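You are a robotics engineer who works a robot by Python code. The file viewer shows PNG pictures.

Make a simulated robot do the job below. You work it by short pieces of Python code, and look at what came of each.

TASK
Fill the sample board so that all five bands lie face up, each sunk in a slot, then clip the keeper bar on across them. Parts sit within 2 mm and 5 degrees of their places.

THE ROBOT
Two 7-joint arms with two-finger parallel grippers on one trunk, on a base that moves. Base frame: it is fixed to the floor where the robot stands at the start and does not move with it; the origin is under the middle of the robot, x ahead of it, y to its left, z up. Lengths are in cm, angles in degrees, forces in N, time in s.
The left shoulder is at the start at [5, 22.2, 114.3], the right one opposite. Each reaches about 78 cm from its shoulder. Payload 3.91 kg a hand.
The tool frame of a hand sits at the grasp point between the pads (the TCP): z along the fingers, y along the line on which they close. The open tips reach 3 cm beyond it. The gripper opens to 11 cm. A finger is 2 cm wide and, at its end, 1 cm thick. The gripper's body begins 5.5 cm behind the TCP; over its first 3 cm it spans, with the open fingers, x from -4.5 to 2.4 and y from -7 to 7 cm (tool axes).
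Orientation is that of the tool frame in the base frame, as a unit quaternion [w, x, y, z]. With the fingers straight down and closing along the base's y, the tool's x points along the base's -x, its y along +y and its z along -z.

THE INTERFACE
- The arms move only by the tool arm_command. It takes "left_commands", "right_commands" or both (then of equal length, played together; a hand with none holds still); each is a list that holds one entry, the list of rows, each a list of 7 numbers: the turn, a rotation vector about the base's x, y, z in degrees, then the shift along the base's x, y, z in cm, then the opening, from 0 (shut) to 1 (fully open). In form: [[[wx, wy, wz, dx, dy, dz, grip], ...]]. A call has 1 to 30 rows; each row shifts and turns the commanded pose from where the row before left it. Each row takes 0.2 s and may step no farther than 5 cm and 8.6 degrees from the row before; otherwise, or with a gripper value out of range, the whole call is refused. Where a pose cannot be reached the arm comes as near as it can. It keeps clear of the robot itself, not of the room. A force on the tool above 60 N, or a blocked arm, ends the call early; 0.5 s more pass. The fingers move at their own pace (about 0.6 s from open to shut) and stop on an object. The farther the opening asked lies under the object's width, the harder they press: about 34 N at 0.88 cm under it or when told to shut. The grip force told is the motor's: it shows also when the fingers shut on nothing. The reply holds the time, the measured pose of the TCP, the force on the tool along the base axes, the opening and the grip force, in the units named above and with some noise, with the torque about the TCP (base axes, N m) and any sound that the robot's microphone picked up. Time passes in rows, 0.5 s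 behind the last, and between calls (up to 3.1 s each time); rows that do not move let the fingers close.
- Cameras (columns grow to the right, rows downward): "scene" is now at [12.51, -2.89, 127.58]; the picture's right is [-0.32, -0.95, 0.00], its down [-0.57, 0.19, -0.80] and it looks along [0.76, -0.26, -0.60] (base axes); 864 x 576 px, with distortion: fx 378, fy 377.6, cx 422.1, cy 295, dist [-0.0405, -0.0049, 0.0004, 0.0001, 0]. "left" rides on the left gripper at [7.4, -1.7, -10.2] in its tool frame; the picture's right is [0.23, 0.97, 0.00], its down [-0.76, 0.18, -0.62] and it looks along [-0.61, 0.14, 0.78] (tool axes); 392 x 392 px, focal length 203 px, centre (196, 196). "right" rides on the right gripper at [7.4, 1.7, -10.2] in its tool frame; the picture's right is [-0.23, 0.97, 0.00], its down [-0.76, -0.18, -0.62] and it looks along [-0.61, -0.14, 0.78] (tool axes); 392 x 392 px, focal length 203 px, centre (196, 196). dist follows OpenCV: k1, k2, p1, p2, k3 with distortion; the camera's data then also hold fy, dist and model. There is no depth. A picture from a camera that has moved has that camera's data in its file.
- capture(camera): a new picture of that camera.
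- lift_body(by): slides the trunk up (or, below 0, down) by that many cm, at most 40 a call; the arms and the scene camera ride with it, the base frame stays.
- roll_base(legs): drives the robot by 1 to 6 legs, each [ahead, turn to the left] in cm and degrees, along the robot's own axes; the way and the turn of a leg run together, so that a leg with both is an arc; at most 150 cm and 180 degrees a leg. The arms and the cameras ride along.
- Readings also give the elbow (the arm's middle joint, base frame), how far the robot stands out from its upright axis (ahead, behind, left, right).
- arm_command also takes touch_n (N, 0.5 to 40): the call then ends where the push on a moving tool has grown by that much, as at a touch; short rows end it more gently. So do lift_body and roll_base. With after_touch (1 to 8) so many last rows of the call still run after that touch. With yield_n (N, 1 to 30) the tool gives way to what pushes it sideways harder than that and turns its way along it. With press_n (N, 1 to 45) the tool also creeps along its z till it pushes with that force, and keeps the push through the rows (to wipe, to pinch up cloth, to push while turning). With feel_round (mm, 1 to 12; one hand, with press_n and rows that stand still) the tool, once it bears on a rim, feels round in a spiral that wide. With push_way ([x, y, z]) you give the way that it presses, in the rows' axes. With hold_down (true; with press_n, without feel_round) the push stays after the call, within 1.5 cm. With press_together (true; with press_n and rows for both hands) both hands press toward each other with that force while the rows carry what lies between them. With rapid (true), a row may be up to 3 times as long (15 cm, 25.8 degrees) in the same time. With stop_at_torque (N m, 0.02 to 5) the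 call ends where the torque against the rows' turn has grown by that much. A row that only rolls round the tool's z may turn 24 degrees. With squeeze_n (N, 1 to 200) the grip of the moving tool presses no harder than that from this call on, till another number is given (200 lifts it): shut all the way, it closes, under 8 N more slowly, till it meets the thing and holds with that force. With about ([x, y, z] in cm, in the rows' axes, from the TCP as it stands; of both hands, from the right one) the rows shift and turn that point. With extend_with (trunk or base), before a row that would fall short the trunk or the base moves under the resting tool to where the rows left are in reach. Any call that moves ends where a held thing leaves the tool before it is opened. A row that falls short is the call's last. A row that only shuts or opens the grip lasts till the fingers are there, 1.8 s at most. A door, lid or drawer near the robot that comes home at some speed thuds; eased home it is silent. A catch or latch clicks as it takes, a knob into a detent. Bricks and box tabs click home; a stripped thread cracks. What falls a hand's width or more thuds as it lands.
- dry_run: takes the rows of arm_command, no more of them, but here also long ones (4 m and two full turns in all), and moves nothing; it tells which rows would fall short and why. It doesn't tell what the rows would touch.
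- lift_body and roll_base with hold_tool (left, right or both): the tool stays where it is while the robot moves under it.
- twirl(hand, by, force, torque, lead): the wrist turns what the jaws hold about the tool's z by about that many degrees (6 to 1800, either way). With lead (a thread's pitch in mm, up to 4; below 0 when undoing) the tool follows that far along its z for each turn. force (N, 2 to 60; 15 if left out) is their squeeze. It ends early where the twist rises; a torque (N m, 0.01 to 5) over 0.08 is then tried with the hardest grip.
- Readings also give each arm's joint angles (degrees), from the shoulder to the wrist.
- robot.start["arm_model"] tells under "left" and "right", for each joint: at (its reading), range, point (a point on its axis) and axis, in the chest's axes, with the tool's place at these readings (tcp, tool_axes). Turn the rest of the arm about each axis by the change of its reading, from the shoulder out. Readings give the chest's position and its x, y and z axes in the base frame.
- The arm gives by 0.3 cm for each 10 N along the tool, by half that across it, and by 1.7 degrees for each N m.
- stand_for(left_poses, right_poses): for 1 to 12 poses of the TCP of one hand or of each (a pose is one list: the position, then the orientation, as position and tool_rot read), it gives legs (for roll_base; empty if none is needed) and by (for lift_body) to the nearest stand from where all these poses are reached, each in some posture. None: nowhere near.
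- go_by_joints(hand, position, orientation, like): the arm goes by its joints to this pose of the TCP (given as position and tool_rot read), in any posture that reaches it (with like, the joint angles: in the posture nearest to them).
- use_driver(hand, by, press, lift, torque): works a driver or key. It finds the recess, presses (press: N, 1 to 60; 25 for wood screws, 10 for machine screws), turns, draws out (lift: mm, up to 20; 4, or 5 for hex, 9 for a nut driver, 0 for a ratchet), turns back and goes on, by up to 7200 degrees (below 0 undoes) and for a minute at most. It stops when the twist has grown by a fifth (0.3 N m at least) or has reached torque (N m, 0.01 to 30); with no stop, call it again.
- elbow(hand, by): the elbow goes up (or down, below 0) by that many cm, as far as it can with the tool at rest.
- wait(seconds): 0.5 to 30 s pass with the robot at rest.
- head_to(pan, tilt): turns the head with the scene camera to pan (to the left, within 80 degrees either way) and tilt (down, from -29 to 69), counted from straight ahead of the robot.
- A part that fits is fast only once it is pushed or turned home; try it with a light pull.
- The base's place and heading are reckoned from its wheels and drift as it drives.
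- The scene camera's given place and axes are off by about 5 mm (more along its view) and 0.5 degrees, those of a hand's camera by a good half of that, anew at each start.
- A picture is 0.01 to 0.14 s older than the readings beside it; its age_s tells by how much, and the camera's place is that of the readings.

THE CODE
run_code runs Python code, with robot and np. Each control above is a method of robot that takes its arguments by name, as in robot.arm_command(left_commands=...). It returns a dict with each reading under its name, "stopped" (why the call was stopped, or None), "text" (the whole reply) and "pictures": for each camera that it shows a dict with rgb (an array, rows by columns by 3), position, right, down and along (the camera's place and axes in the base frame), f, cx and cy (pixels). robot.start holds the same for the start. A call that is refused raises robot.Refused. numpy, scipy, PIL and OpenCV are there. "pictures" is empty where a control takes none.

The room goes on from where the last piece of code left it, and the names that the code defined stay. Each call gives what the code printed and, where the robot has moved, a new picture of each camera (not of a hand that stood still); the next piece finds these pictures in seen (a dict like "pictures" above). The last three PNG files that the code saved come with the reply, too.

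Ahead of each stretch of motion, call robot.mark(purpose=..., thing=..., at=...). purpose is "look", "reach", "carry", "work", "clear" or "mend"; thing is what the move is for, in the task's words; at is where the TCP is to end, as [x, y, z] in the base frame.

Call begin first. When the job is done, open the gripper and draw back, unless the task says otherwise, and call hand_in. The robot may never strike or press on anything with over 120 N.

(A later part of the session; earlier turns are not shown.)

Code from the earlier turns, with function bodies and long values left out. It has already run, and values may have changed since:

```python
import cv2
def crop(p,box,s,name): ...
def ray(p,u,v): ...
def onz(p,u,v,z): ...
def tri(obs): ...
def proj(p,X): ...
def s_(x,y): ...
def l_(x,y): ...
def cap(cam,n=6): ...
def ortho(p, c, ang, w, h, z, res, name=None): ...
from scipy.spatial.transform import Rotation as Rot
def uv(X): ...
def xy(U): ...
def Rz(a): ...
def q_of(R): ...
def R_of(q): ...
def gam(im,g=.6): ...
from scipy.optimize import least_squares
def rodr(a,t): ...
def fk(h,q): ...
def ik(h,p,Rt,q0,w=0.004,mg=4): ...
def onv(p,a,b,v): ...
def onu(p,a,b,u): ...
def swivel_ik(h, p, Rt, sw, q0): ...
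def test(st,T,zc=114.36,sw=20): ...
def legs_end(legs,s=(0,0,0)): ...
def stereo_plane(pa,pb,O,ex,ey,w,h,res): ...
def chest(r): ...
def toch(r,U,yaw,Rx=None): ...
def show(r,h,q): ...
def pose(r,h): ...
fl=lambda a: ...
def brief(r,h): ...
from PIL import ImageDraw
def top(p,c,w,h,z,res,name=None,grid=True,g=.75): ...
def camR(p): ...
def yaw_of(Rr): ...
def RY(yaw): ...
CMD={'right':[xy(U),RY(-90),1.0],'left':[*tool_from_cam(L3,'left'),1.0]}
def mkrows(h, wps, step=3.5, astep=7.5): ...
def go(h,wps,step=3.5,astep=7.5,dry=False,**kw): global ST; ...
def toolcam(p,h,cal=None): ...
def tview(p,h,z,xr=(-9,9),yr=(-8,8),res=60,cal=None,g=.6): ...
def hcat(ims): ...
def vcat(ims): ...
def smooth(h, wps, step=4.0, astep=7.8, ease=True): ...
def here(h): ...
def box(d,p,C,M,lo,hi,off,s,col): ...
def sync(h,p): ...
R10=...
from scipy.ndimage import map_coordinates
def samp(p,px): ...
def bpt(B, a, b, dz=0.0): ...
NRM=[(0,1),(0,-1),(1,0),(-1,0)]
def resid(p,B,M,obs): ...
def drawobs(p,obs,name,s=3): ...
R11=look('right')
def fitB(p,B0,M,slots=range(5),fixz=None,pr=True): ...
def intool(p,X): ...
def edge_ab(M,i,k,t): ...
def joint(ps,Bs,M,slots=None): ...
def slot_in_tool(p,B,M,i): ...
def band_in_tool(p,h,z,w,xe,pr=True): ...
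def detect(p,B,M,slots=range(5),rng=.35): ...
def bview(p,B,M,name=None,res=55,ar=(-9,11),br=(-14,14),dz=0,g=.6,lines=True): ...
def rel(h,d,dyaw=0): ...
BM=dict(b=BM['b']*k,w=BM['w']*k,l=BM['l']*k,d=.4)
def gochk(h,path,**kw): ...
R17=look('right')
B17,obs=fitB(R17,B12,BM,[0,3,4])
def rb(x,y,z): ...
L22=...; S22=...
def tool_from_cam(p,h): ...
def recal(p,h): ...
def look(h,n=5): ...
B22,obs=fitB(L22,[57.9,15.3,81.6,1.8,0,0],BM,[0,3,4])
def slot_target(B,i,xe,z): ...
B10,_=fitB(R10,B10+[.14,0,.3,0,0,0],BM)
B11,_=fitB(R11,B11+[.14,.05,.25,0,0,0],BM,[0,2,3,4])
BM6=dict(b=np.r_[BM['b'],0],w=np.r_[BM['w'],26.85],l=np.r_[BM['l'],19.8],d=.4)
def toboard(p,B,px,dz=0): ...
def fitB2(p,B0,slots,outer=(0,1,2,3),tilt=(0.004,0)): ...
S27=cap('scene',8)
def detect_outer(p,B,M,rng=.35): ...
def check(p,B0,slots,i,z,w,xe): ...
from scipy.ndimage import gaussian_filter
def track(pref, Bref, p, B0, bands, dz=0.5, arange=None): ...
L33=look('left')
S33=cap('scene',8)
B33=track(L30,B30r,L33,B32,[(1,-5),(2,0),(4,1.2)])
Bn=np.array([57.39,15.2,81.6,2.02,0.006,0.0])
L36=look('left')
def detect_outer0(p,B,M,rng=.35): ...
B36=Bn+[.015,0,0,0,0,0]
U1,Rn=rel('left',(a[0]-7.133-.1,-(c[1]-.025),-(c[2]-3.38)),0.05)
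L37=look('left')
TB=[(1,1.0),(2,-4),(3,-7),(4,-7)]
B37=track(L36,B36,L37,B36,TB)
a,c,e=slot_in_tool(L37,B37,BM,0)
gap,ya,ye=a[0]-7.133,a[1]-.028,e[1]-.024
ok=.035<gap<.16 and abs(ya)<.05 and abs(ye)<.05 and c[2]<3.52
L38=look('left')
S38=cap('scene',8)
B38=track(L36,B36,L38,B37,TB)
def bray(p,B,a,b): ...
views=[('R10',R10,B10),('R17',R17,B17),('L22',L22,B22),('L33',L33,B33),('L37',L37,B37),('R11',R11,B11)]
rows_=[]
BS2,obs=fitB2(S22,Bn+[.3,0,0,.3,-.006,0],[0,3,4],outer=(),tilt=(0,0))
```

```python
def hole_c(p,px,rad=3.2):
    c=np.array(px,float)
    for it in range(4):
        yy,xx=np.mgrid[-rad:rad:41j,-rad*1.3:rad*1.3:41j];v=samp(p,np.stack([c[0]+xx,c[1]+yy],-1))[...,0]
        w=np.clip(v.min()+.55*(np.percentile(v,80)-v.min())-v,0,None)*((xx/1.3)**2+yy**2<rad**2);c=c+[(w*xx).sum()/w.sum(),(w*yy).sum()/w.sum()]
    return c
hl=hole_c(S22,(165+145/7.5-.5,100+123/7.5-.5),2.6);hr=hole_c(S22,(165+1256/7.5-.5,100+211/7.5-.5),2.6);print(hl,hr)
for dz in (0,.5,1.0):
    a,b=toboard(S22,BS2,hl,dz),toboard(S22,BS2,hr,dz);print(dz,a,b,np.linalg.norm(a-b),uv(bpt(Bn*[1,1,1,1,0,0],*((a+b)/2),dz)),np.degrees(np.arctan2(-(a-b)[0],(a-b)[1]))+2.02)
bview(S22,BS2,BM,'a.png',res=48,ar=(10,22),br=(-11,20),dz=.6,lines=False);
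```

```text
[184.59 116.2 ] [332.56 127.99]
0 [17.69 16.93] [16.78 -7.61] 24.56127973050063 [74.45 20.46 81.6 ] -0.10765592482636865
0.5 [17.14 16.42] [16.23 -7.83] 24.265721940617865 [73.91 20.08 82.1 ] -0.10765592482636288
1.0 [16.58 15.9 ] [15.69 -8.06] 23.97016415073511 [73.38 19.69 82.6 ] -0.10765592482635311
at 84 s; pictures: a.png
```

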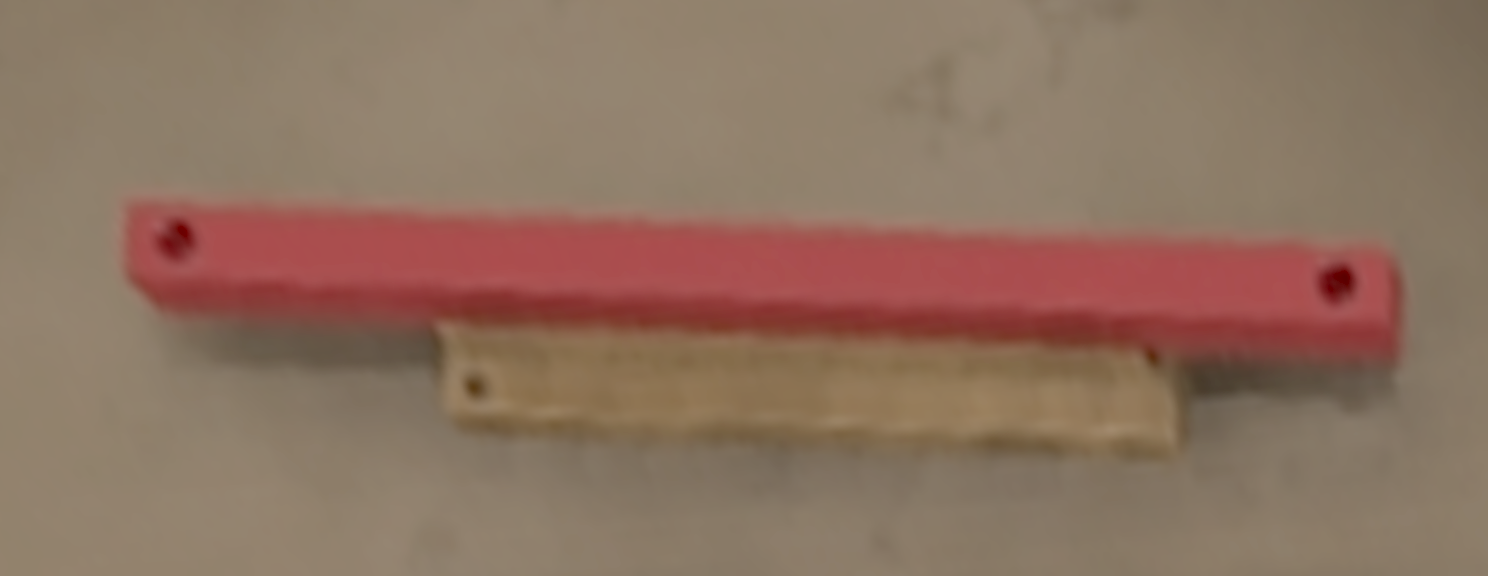

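```python
sync('left',L38)
robot.mark(purpose="reach",thing="keeper bar",at=fl(xy((74.15,20.25,84.3))))
h0=here('left');y0=yaw_of(CMD['left'][1])%360
path=[(h0+[0,0,1.2],y0,2.85),(h0+[0,-.1,3.3],y0,2.85)]+smooth('left',[(h0+[0,-.1,3.3],y0,2.85),((60,22.8,92),166,3.4),((68,19,95),122,5),((73.6,16.2,94.5),89.9,5.5)],step=4.2,astep=8.3,ease=False)
r=gochk('left',path)
L39=look('left');S39=cap('scene',8)
top(L39,(68,19),32,22,81.85,45,'a.png');
```

```text
left t 87.5 stopped None uvz [73.52 16.03 94.58] yaw 90.08 zax [-0.005, 0.004, -1.0] F [0.3, -0.5, -0.2] T [-0.03, -0.01, -0.02] open 5.47 gf 0.0 
   q [91.8, 44.0, -94.3, 74.1, -88.0, 87.7, -60.0] elbow [ 48.12  28.67 114.73] chest [15.45, -17.87, 114.27]
   >> left joints allow a turn about the tool's z of: [110.0, -230.0]
  cam-tool left [73.51 16.15 94.55] yaw 89.99 zax [-0.0033, 0.0018, -1.0]
at 87 s; pictures: scene, left, a.png
```

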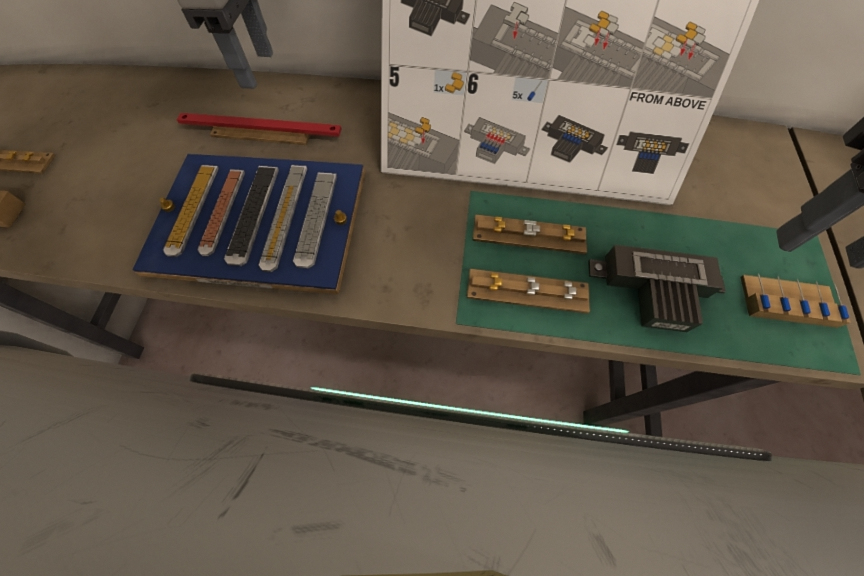

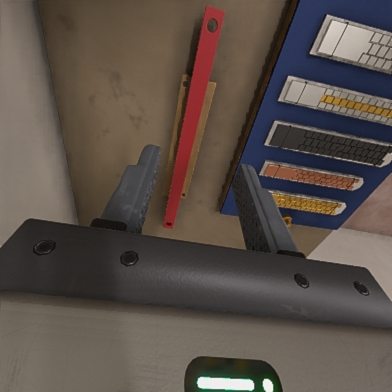

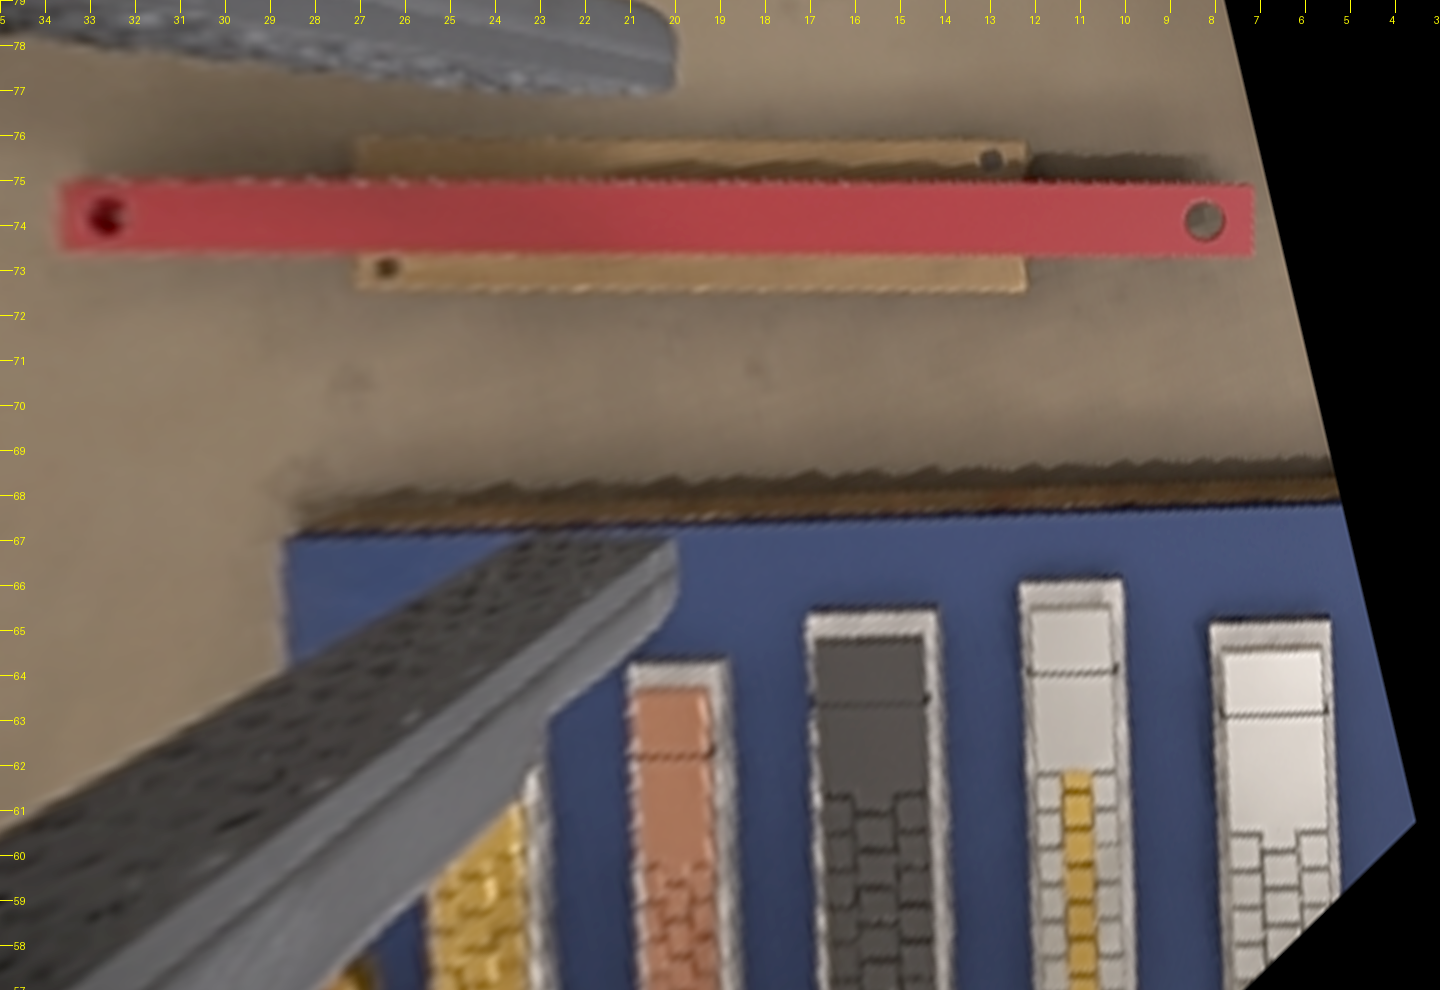

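```python
sync('left',L39)
path=smooth('left',[(here('left'),89.9,5.5),((74.05,19.5,89.5),89.8,4.2),((74.16,20.4,86),89.75,3.8)],step=3.5)+[((74.16,20.4,84.35),89.75,3.8,2)]
r=gochk('left',path)
L40=look('left')
vcat([top(L39,(74.2,17),22,7,80.25,65),top(L40,(74.2,17),22,7,80.25,65)]).save('a.png')
tview(L40,'left',2.5,(-7,9),(-3.5,3.5),80).save('b.png')
```

```text
left t 89.1 stopped None uvz [74.31 20.51 84.34] yaw 89.83 zax [-0.008, 0.003, -1.0] F [-0.7, 0.0, 0.3] T [0.0, -0.01, 0.03] open 3.96 gf 0.1 
   q [80.7, 43.5, -95.9, 63.8, -90.7, 76.4, -69.2] elbow [ 47.54  28.38 110.48] chest [15.47, -17.88, 114.27]
   >> left joints allow a turn about the tool's z of: [100.0, -240.0]
  cam-tool left [74.41 20.51 84.34] yaw 89.93 zax [-0.0057, 0.0029, -1.0]
at 89 s; pictures: scene, left, a.png, b.png
```

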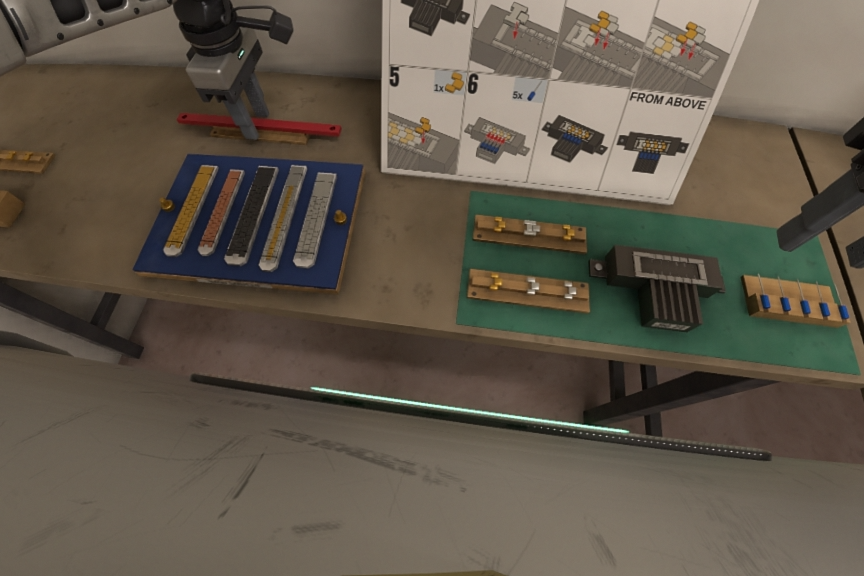

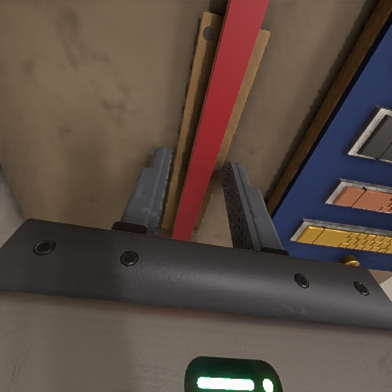

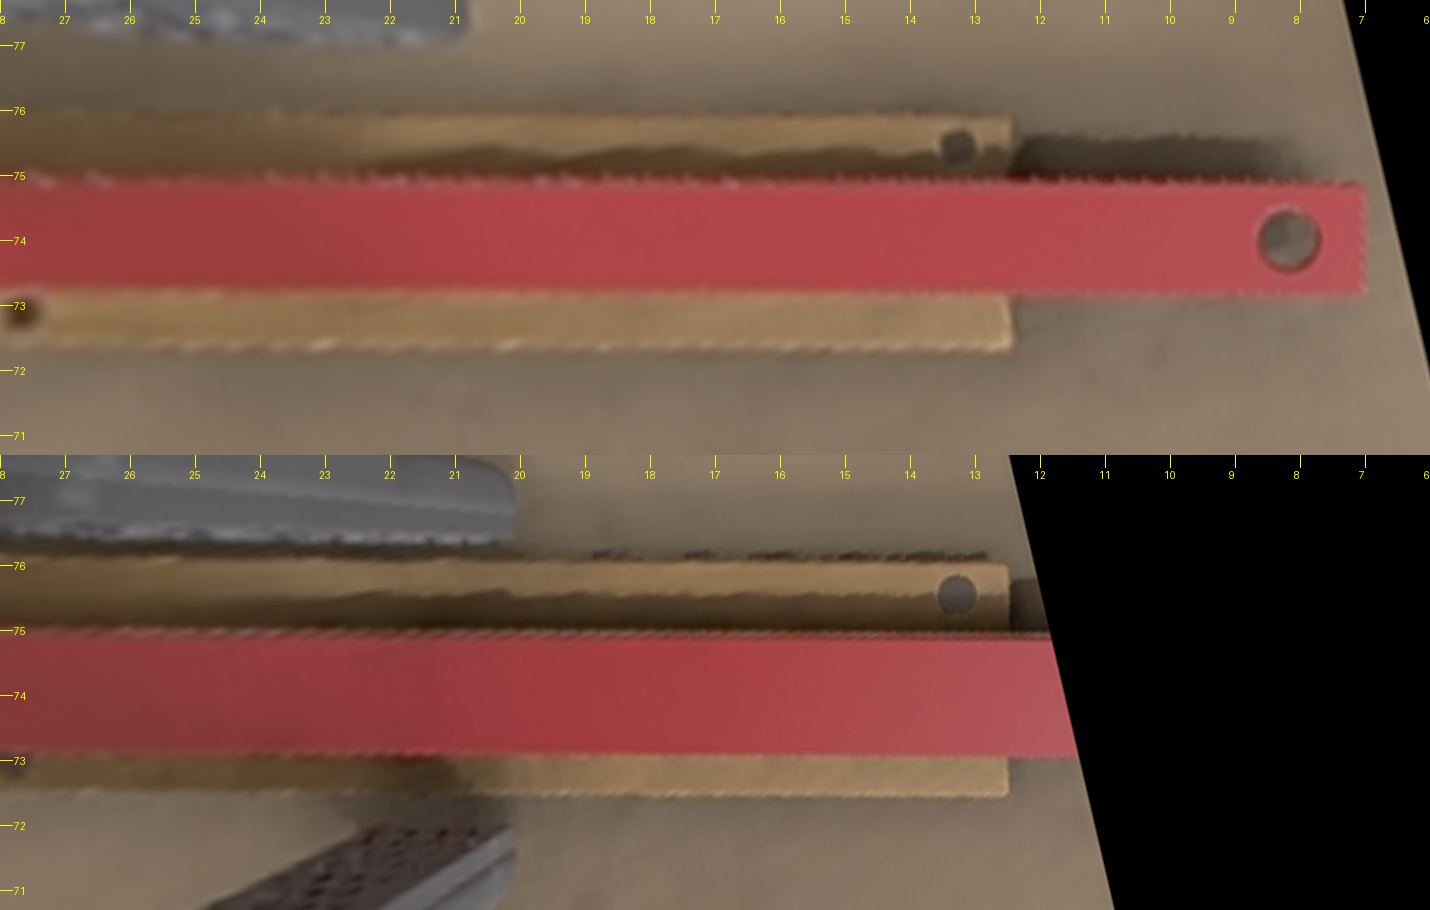

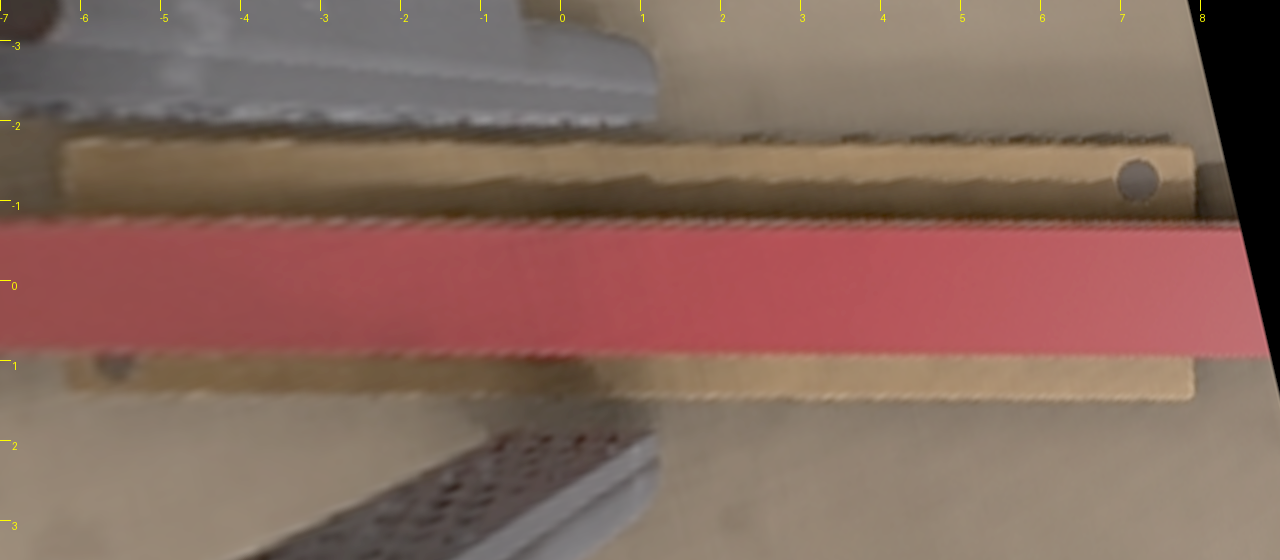

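```python
U1,Rn=rel('left',(-.1,0,0),-.15)
r=go('left',[(U1,Rn,2.6),(U1,None,0)])
L41=look('left');S41=cap('scene',8)
def bar_in_tool(p,z=2.5):
    q=toolcam(p,'left');ss=np.linspace(-.3,.3,61);out=[]
    xs=np.array([-5,-3.5,-2,2.5,4,5.5,7.5])
    for x0 in xs:
        X=np.array([[x,.8,z] for x in np.linspace(x0-.6,x0+.6,25)])[:,None,:]+ss[None,:,None]*np.array([0,1,0]);v=samp(p,proj(q,X)).mean(0)
        f=v[:,0]-v[:,1];g=np.clip(-np.gradient(f),0,None);j=np.argmax(np.convolve(g,np.ones(9),'same'));lo,hi=max(0,j-12),min(61,j+13);out.append((ss[lo:hi]*g[lo:hi]).sum()/g[lo:hi].sum())
    k=np.polyfit(xs,out,1);print('  bar y',np.round(out,3).tolist(),k.round(4).tolist());return k
bar_in_tool(L41)
Ut=np.array([57.4,15.25,87.25])
robot.mark(purpose="carry",thing="keeper bar",at=fl(xy((57.4,15.25,85.7))))
sync('left',L41);h0=here('left')
path=smooth('left',[(h0,89.6,0),(h0+[-.6,-.1,3],89.7,0),((67,18,89.5),90.8,0),(Ut+[1.2,.3,1.6],92,0)],step=3.3)+[(Ut+[0,0,.6],92.05,0),(Ut,92.05,0)]
r=gochk('left',path)
L42=look('left');S42=cap('scene',8);bar_in_tool(L42)
vcat([tview(p,'left',2.5,(-7,9),(-2.5,2.5),80) for p in (L41,L42)]).save('a.png')
bview(L42,Bn*[1,1,1,1,0,0]+[0,0,0,0,0,-.006],BM,'b.png',res=48,ar=(-11,11),br=(-14,15))
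crop(S42,(130,150,370,300),6,'c.png')
```

```text
left t 89.7 stopped None uvz [74.13 20.46 84.24] yaw 89.51 zax [-0.001, 0.006, -1.0] F [0.0, -0.4, -0.5] T [0.0, -0.02, 0.01] open 1.47 gf 33.6 
   q [80.7, 43.9, -95.9, 64.6, -91.0, 76.1, -69.1] elbow [ 47.58  29.13 110.3 ] chest [15.46, -17.87, 114.27]
   >> left joints allow a turn about the tool's z of: [100.0, -240.0]
  cam-tool left [74.2  20.56 84.29] yaw 89.53 zax [-0.0026, 0.0024, -1.0]
  bar y [0.052, 0.041, 0.03, 0.048, 0.051, 0.049, 0.06] [0.0011, 0.0457]
left t 91.9 stopped None uvz [57.37 15.13 87.29] yaw 92.12 zax [0.0, 0.0, -1.0] F [-0.6, 0.4, -0.5] T [0.01, 0.02, -0.02] open 1.47 gf 33.3 
   q [84.8, 66.7, -99.6, 117.5, -98.6, 78.2, -35.8] elbow [ 38.47  35.87 112.55] chest [15.46, -17.88, 114.2]
   >> left joints allow a turn about the tool's z of: [130.0, -210.0]
  cam-tool left [57.47 15.28 87.33] yaw 92.14 zax [0.0022, -0.0005, -1.0]
  bar y [0.059, 0.059, -0.02, 0.069, 0.06, 0.06, 0.058] [0.0019, 0.0468]
at 92 s; pictures: scene, left, a.png, b.png, c.png
```

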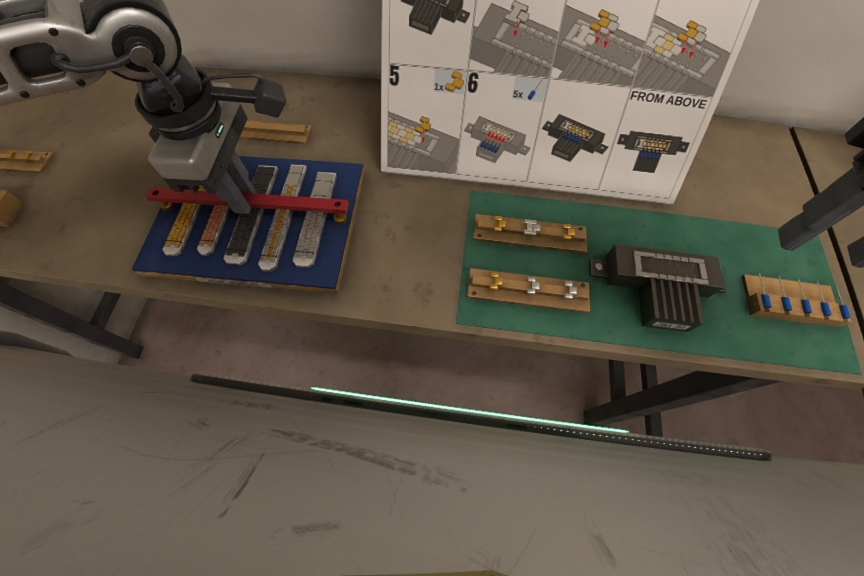

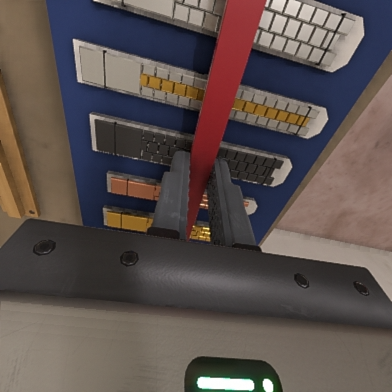

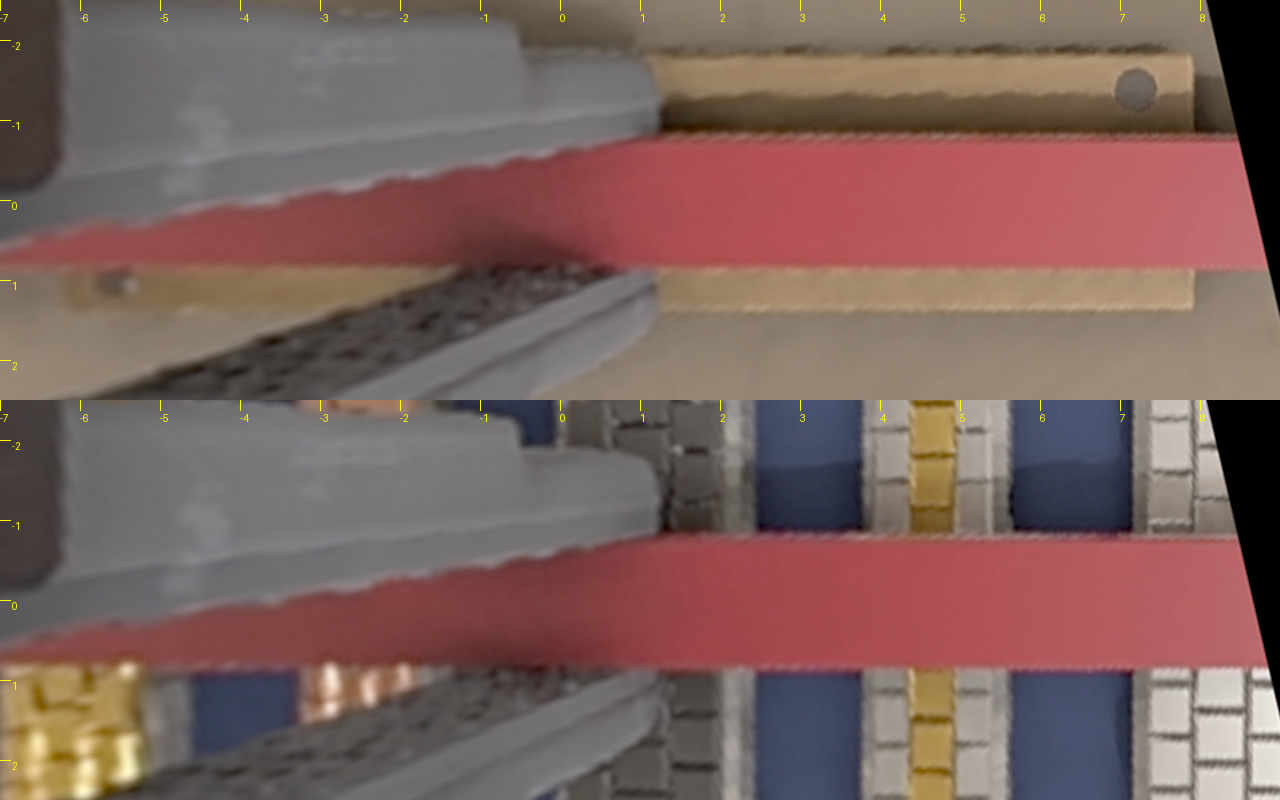

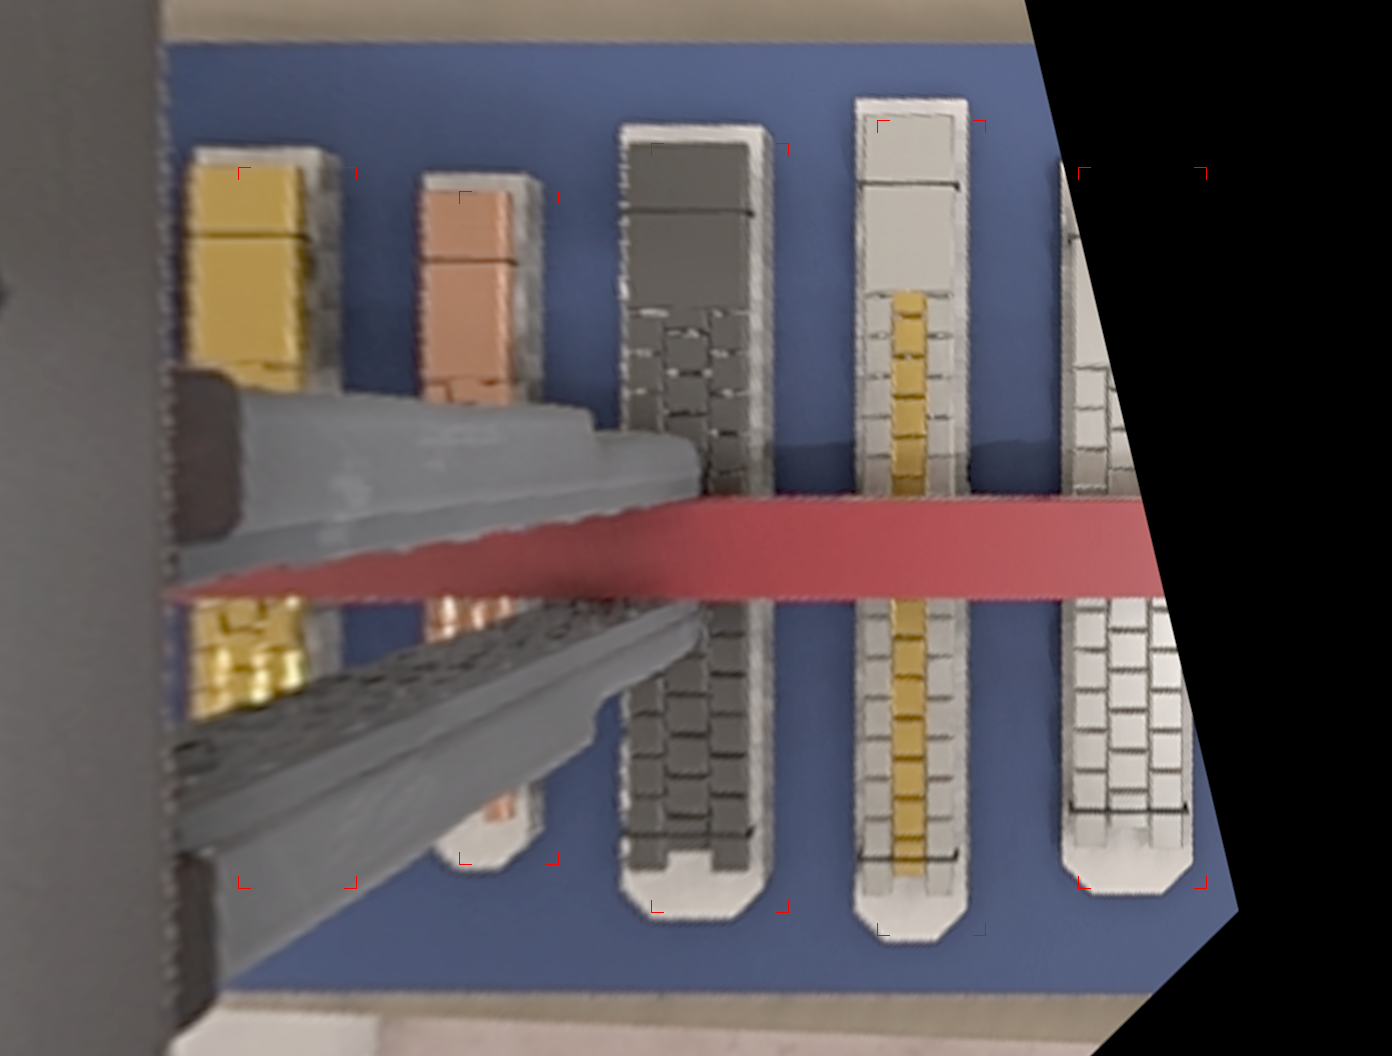

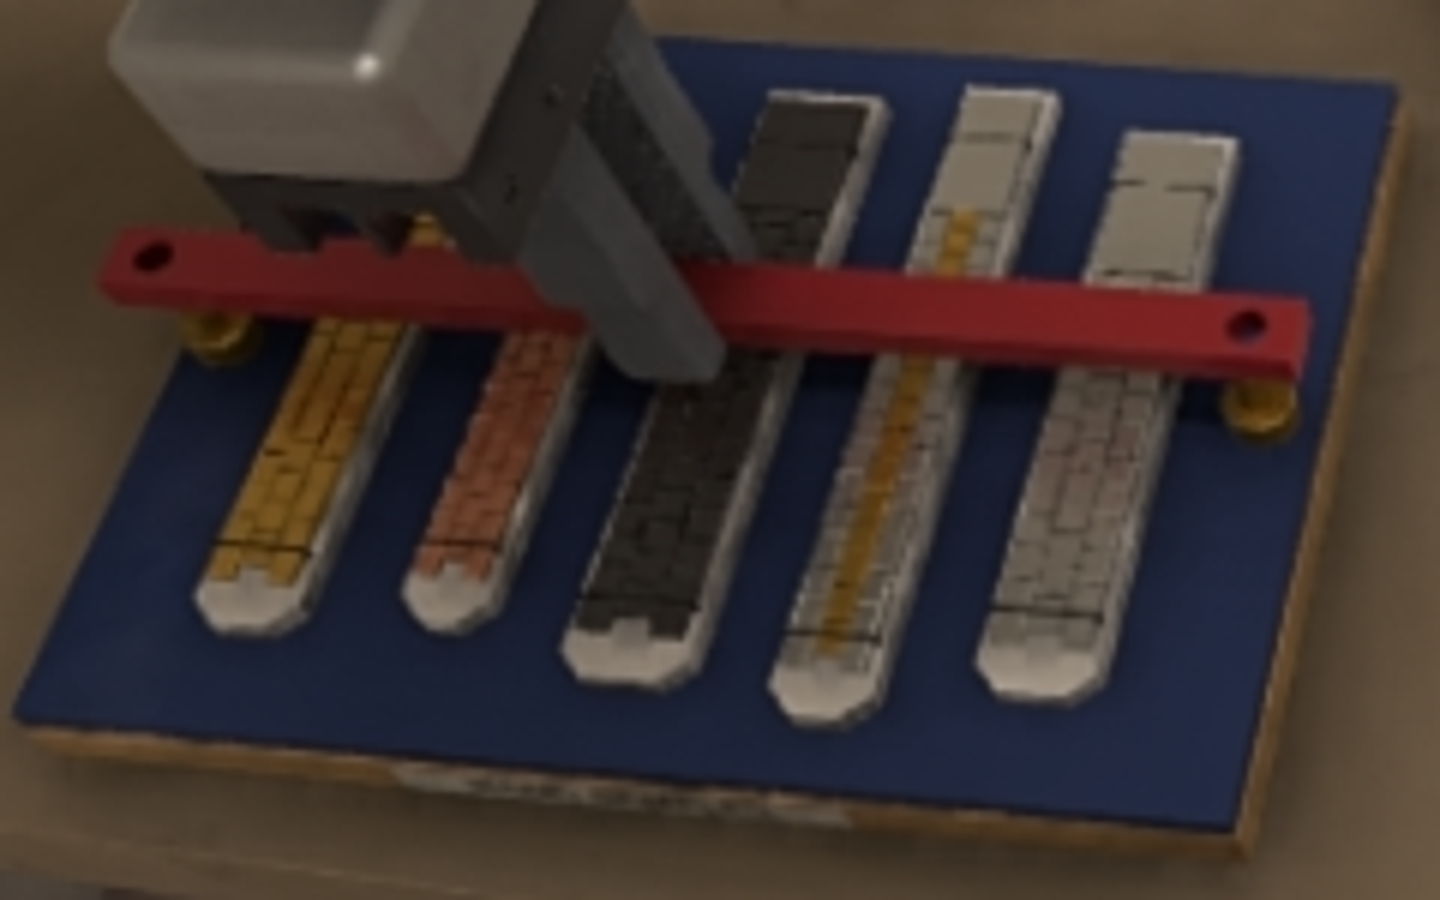

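```python
B42=Bn*[1,1,1,1,0,0]+[.22,.32,0,0,0,-.006]
obs=detect_outer(L42,B42,BM6)
for k in range(4):
    q=np.array([toboard(L42,B42,o[4]) for o in obs if o[1]==k])
    if len(q)>2: print(k,len(q),np.polyfit(q[:,0 if k<2 else 1],q[:,1 if k<2 else 0],1).round(4).tolist(),q.mean(0))
def pins(p,B):
    o=[intool(p,bpt(B,0,b,1.87)) for b in (12.2,0,-12.2)];print('  pins L,mid,R',[x.round(3).tolist() for x in o]);return o
pins(L42,B42)
BS3,obs=fitB2(S27,BS2,[0,3],outer=(0,2),tilt=(-.003,-.006))
BS4,obs=fitB2(S27,BS2,[0,3],outer=(),tilt=(-.003,-.006))
hl=hole_c(S42,(130+153/6-.5,150+256/6-.5),3.2);hr=np.array((130+1246/6-.5,150+325/6-.5))
for Bq in (BS3,BS4):
  for dz in (3.0,3.2,3.4):
    a,b=toboard(S42,Bq,hl,dz),toboard(S42,Bq,hr,dz);print(dz,a,b,np.linalg.norm(a-b).round(2),(a+b)/2)
bview(L42,B42,BM,'a.png',res=55,ar=(-10.5,10.5),br=(-11,12));
```

```text
2 90 [0.0014, 9.8916] [9.89 2.2 ]
3 93 [0.0024, -9.9185] [-9.92  0.3 ]
  pins L,mid,R [[-12.439, -0.171, 3.929], [-0.239, -0.145, 3.863], [11.961, -0.118, 3.796]]
  board {(0, 0): 35, (0, 1): 34, (0, 2): 10, (0, 3): 11, (3, 0): 25, (3, 1): 18, (3, 3): 11, (5, 0): 56, (5, 2): 42} res 0.08 [57.2443, 15.0354, 81.8449, 1.9108, -0.002, -0.0084]
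  board {(0, 0): 35, (0, 1): 34, (0, 2): 10, (0, 3): 11, (3, 0): 25, (3, 1): 18, (3, 3): 11} res 0.11 [57.3292, 15.1525, 81.6547, 1.9539, -0.0019, -0.0023]
3.0 [ 0.05 12.26] [  0.3  -12.28] 24.55 [ 0.17 -0.01]
3.2 [-0.1  12.06] [  0.15 -12.36] 24.42 [ 0.02 -0.15]
3.4 [-0.25 11.86] [ -0.   -12.43] 24.29 [-0.12 -0.28]
3.0 [ 0.05 12.26] [  0.39 -12.3 ] 24.57 [ 0.22 -0.02]
3.2 [-0.09 12.06] [  0.25 -12.37] 24.44 [ 0.08 -0.16]
3.4 [-0.24 11.86] [  0.1  -12.45] 24.31 [-0.07 -0.29]
at 92 s; pictures: a.png
```

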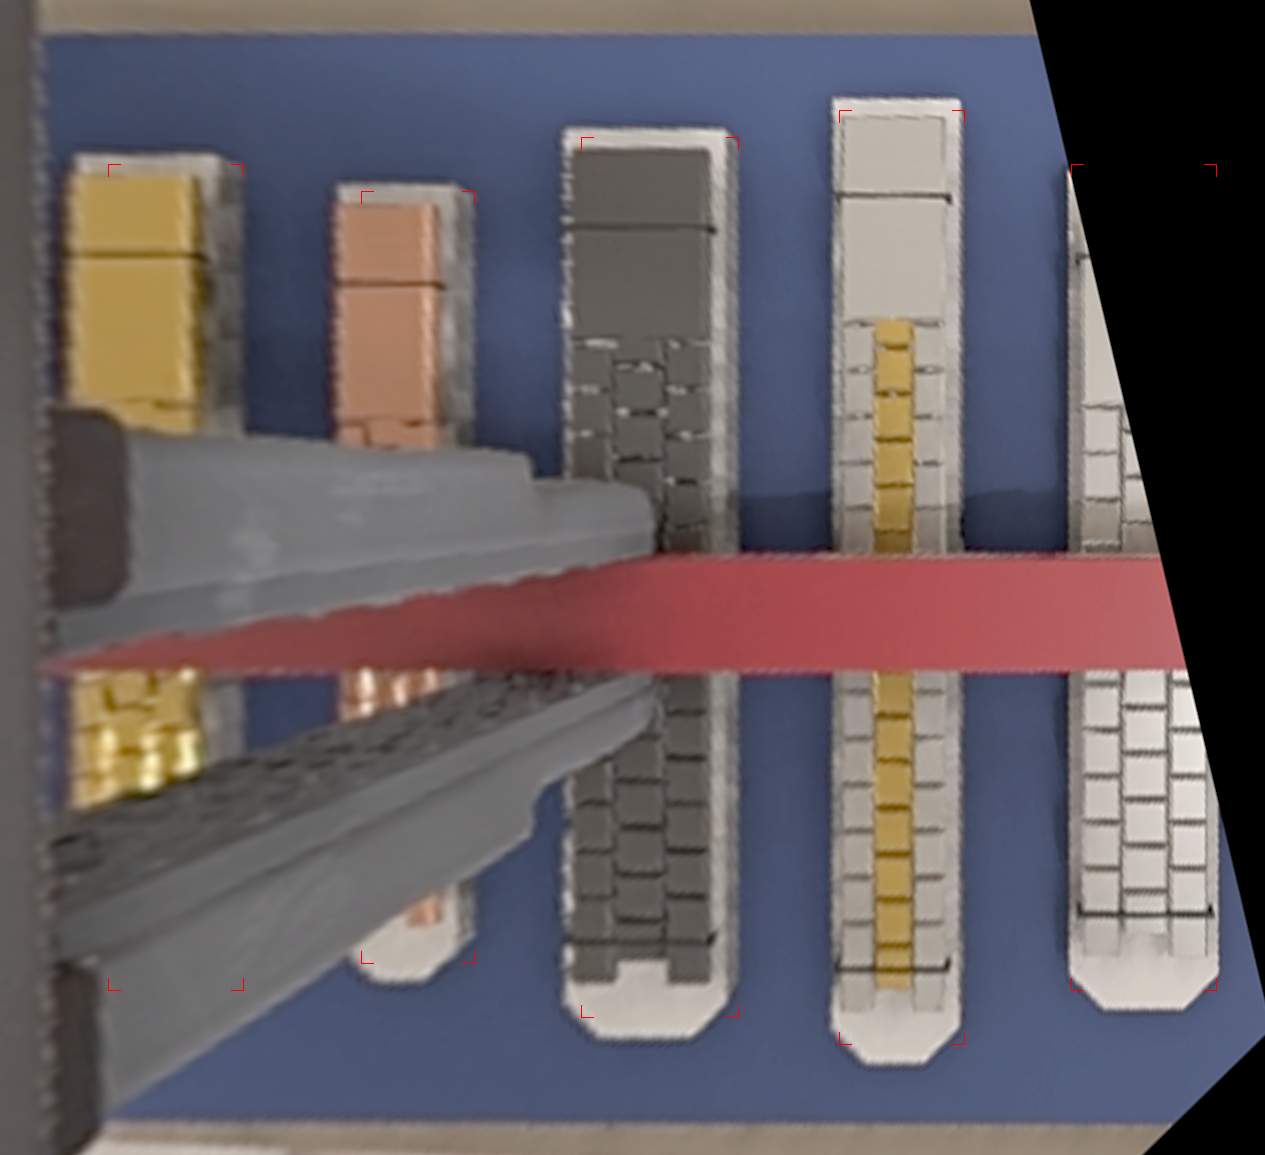

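```python
for p in (S27,S39,S42): print(p['position'].round(3).tolist(),p['along'].round(4).tolist())
def same(p,ref=S27): q=dict(p);[q.__setitem__(k,ref[k]) for k in ('position','right','down','along')];return q
for p in (S39,S42):
    a=S27['f32'][262:300,125:350].mean(2);b=p['f32'][262:300,125:350].mean(2);w=np.eye(2,3,dtype=np.float32)
    a2=S27['f32'][100:330,400:760].mean(2);b2=p['f32'][100:330,400:760].mean(2)
    print(cv2.findTransformECC(a2,b2,w.copy(),cv2.MOTION_TRANSLATION)[1][:,2])
def ends(p,B,dz,res=110):
    ims=[]
    for sgn in (1,-1):
        im=bview(p,B,BM,res=res,ar=(-2.5,1.5),br=(sgn*12.2-2.5,sgn*12.2+2.5),dz=dz,lines=False);d=ImageDraw.Draw(im);cx,cy=2.5*res,1.5*res
        d.ellipse([cx-.44*res,cy-.44*res,cx+.44*res,cy+.44*res],outline='cyan');d.line([(0,cy-.8*res),(5*res,cy-.8*res)],fill='cyan');d.line([(cx-sgn*1.07*res,cy-res),(cx-sgn*1.07*res,cy+res)],fill='cyan');ims.append(im)
    return hcat(ims)
vcat([ends(same(S39),BS3,1.87),ends(same(S42),BS3,3.25)]).save('a.png')
```

```text
[25.32, -19.89, 123.49] [0.4034, -0.0611, -0.913]
[25.32, -19.89, 123.55] [0.4034, -0.0611, -0.913]
[25.33, -19.9, 123.4] [0.4033, -0.061, -0.913]
[-0.23  0.29]
[ 0.31 -0.42]
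at 92 s; pictures: a.png
```

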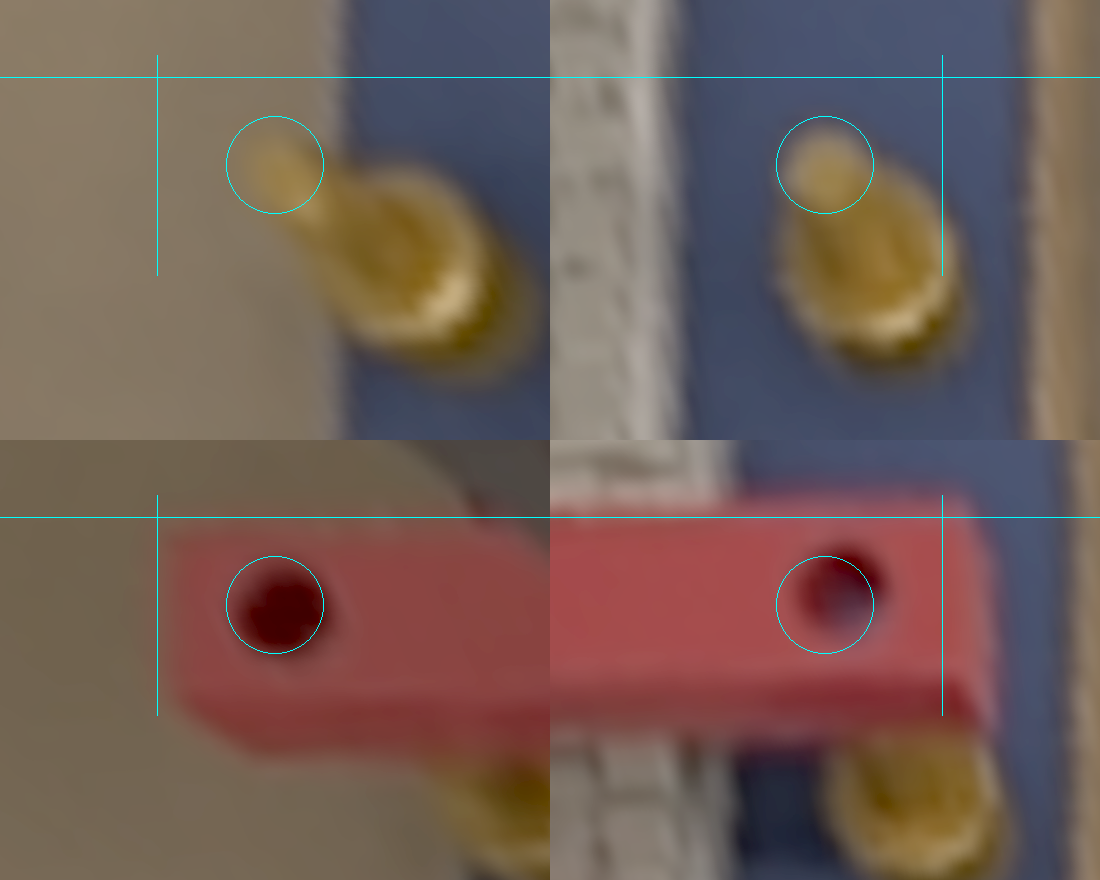

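```python
Ru=lambda d:Rot.from_rotvec(xy((1,0,0))*d,degrees=True)
U1,Rn=rel('left',(.16,.26,-.5),-.18);Rn=Ru(.35)*Rn
r=go('left',[(U1,Rn,0,2)],touch_n=3)
L43=look('left');S43=cap('scene',8)
def track2(pref,Bref,p,B0,regs,dz=.55):
    def hp(q):
        g=np.log(q['f32']@[.3,.59,.11]+8);return gaussian_filter(g,.9)-gaussian_filter(g,3)
    I0,I1=hp(pref),hp(p);pts=[]
    for i,a0,a1 in regs:
        A,Bb=np.meshgrid(np.arange(a0,a1,.06),BM['b'][i]+np.arange(-BM['w'][i]/2-.15,BM['w'][i]/2,.06));pts.append(np.c_[A.ravel(),Bb.ravel()])
    pts=np.concatenate(pts);px=proj(pref,bpt(Bref,pts[:,0],pts[:,1],dz));p1=proj(p,bpt(B0,pts[:,0],pts[:,1],dz))
    m=(px.min(1)>3)&(px.max(1)<388)&(p1.min(1)>5)&(p1.max(1)<386);pts=pts[m];px=px[m]
    v0=map_coordinates(I0,[px[:,1],px[:,0]],order=1)
    def f(x):
        q=proj(p,bpt(x,pts[:,0],pts[:,1],dz));return map_coordinates(I1,[q[:,1],q[:,0]],order=1)-v0
    x0=min((np.array(B0)+[a,b,c,0,0,0] for a in np.arange(-.3,.31,.1) for b in np.arange(-.3,.31,.1) for c in (-.15,0,.15)),key=lambda x:np.abs(f(x)).mean())
    s=least_squares(f,x0,loss='soft_l1',f_scale=.05,x_scale=[.1,.1,.1,.5,.01,.01]);print('  track rms %.3f of %.3f'%(s.fun.std(),v0.std()),s.x.round(4).tolist());return s.x
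B42r=B42+[-.01,0,0,-.11,0,0]
RG=[(0,4,7.7),(1,3.5,7.2),(2,3,8.2),(2,-8.2,-5),(3,2.5,8.7),(3,-8.7,-2),(4,-7.7,-2)]
B43=track2(L42,B42r,L43,B42r,RG);pins(L43,B43)
vcat([ends(S43,BS3,2.95)]).save('a.png')
```

```text
left t 92.7 stopped None uvz [57.64 15.35 86.86] yaw 92.12 zax [0.001, 0.009, -1.0] F [1.1, -0.3, -0.3] T [0.03, 0.01, -0.02] open 1.47 gf 34.1 
   q [84.3, 66.5, -99.9, 116.7, -99.3, 77.9, -36.4] elbow [ 38.26  35.85 112.33] chest [15.45, -17.88, 114.2]
   >> left joints allow a turn about the tool's z of: [130.0, -210.0]
  cam-tool left [57.64 15.54 86.82] yaw 92.07 zax [0.0002, 0.0086, -1.0]
  track rms 0.048 of 0.158 [57.6028, 15.4406, 81.6078, 1.945, 0.0003, -0.0052]
  pins L,mid,R [[-12.072, 0.011, 3.513], [0.127, 0.037, 3.344], [12.326, 0.064, 3.176]]
at 93 s; pictures: scene, left, a.png
```

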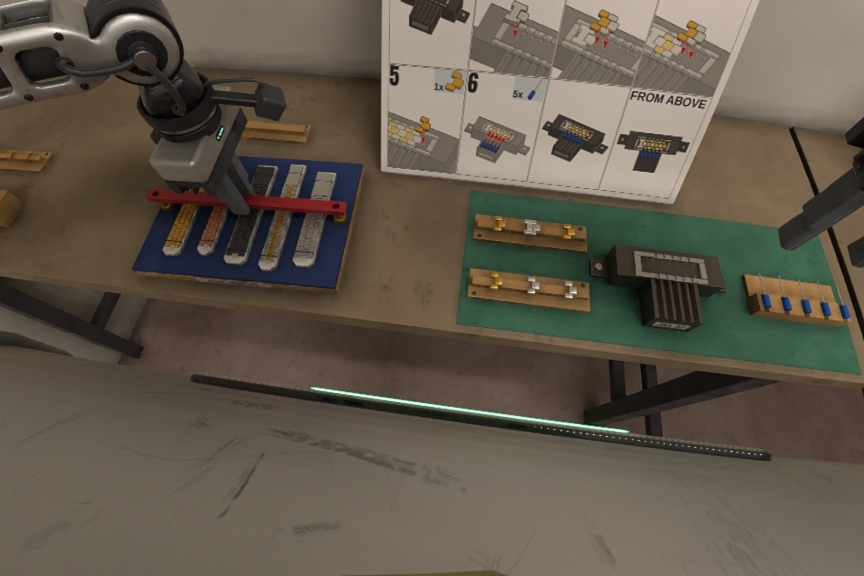

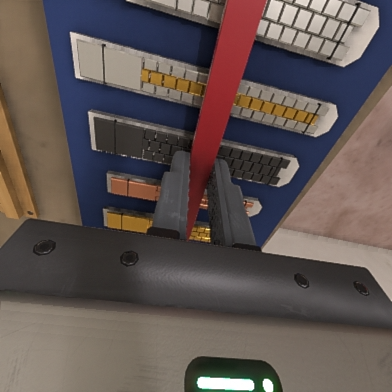

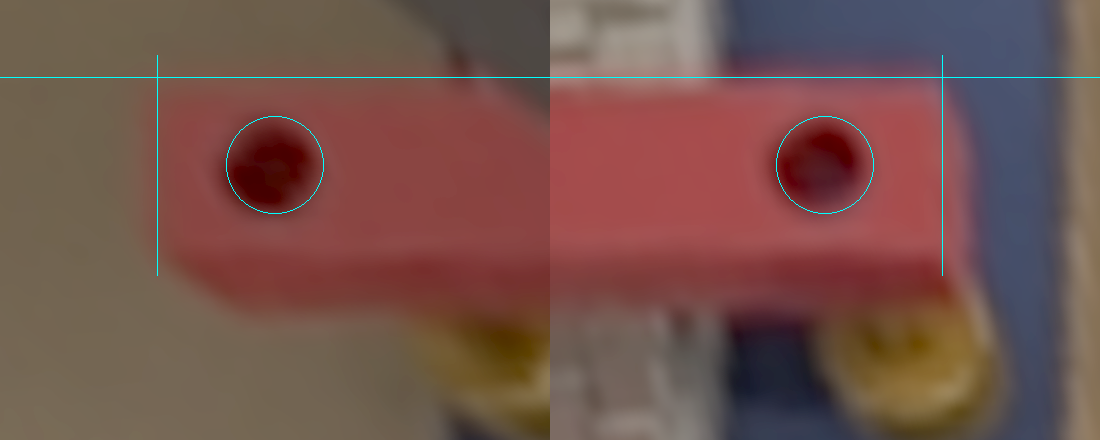

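```python
U1,Rn=rel('left',(-.03,-.06,-.15));U2,_=rel('left',(-.04,-.06,-1.55))
r=go('left',[(U1,None,0,1),(U2,None,0,10)],touch_n=4)
L44=look('left');S44=cap('scene',8)
B44=track2(L43,B43,L44,B43,RG);pins(L44,B44);bar_in_tool(L44)
ends(S44,BS3,1.6).save('a.png');crop(S44,(130,150,370,300),6,'b.png')
```

```text
left t 95.2 stopped stopped in row 10 (left hand): the force on the tool changed by as much as was asked; the commanded pose now lies on the row's line, as far along as the tool got uvz [57.5  15.33 85.59] yaw 91.96 zax [0.002, 0.003, -1.0] F [0.0, -4.6, -1.2] T [-0.11, -0.06, -0.02] open 1.47 gf 33.8 
   q [82.7, 66.2, -100.5, 116.2, -100.7, 76.1, -36.3] elbow [ 38.68  35.99 111.67] chest [15.45, -17.9, 114.19]
   >> left joints allow a turn about the tool's z of: [130.0, -210.0]
   >> heard: snap
   >> stopped in row 10 (left hand): the force on the tool changed by as much as was asked; the commanded pose now lies on the row's line, as far along as the tool got
  cam-tool left [57.5  15.46 85.57] yaw 92.05 zax [0.0025, 0.0042, -1.0]
  track rms 0.071 of 0.156 [57.4987, 15.4241, 81.5739, 1.9356, 0.0013, -0.0047]
  pins L,mid,R [[-12.155, -0.013, 2.229], [0.044, 0.012, 2.122], [12.244, 0.037, 2.014]]
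  bar y [0.082, 0.017, 0.05, 0.073, 0.059, 0.06, 0.068] [0.0012, 0.057]
at 95 s; pictures: scene, left, a.png, b.png
```

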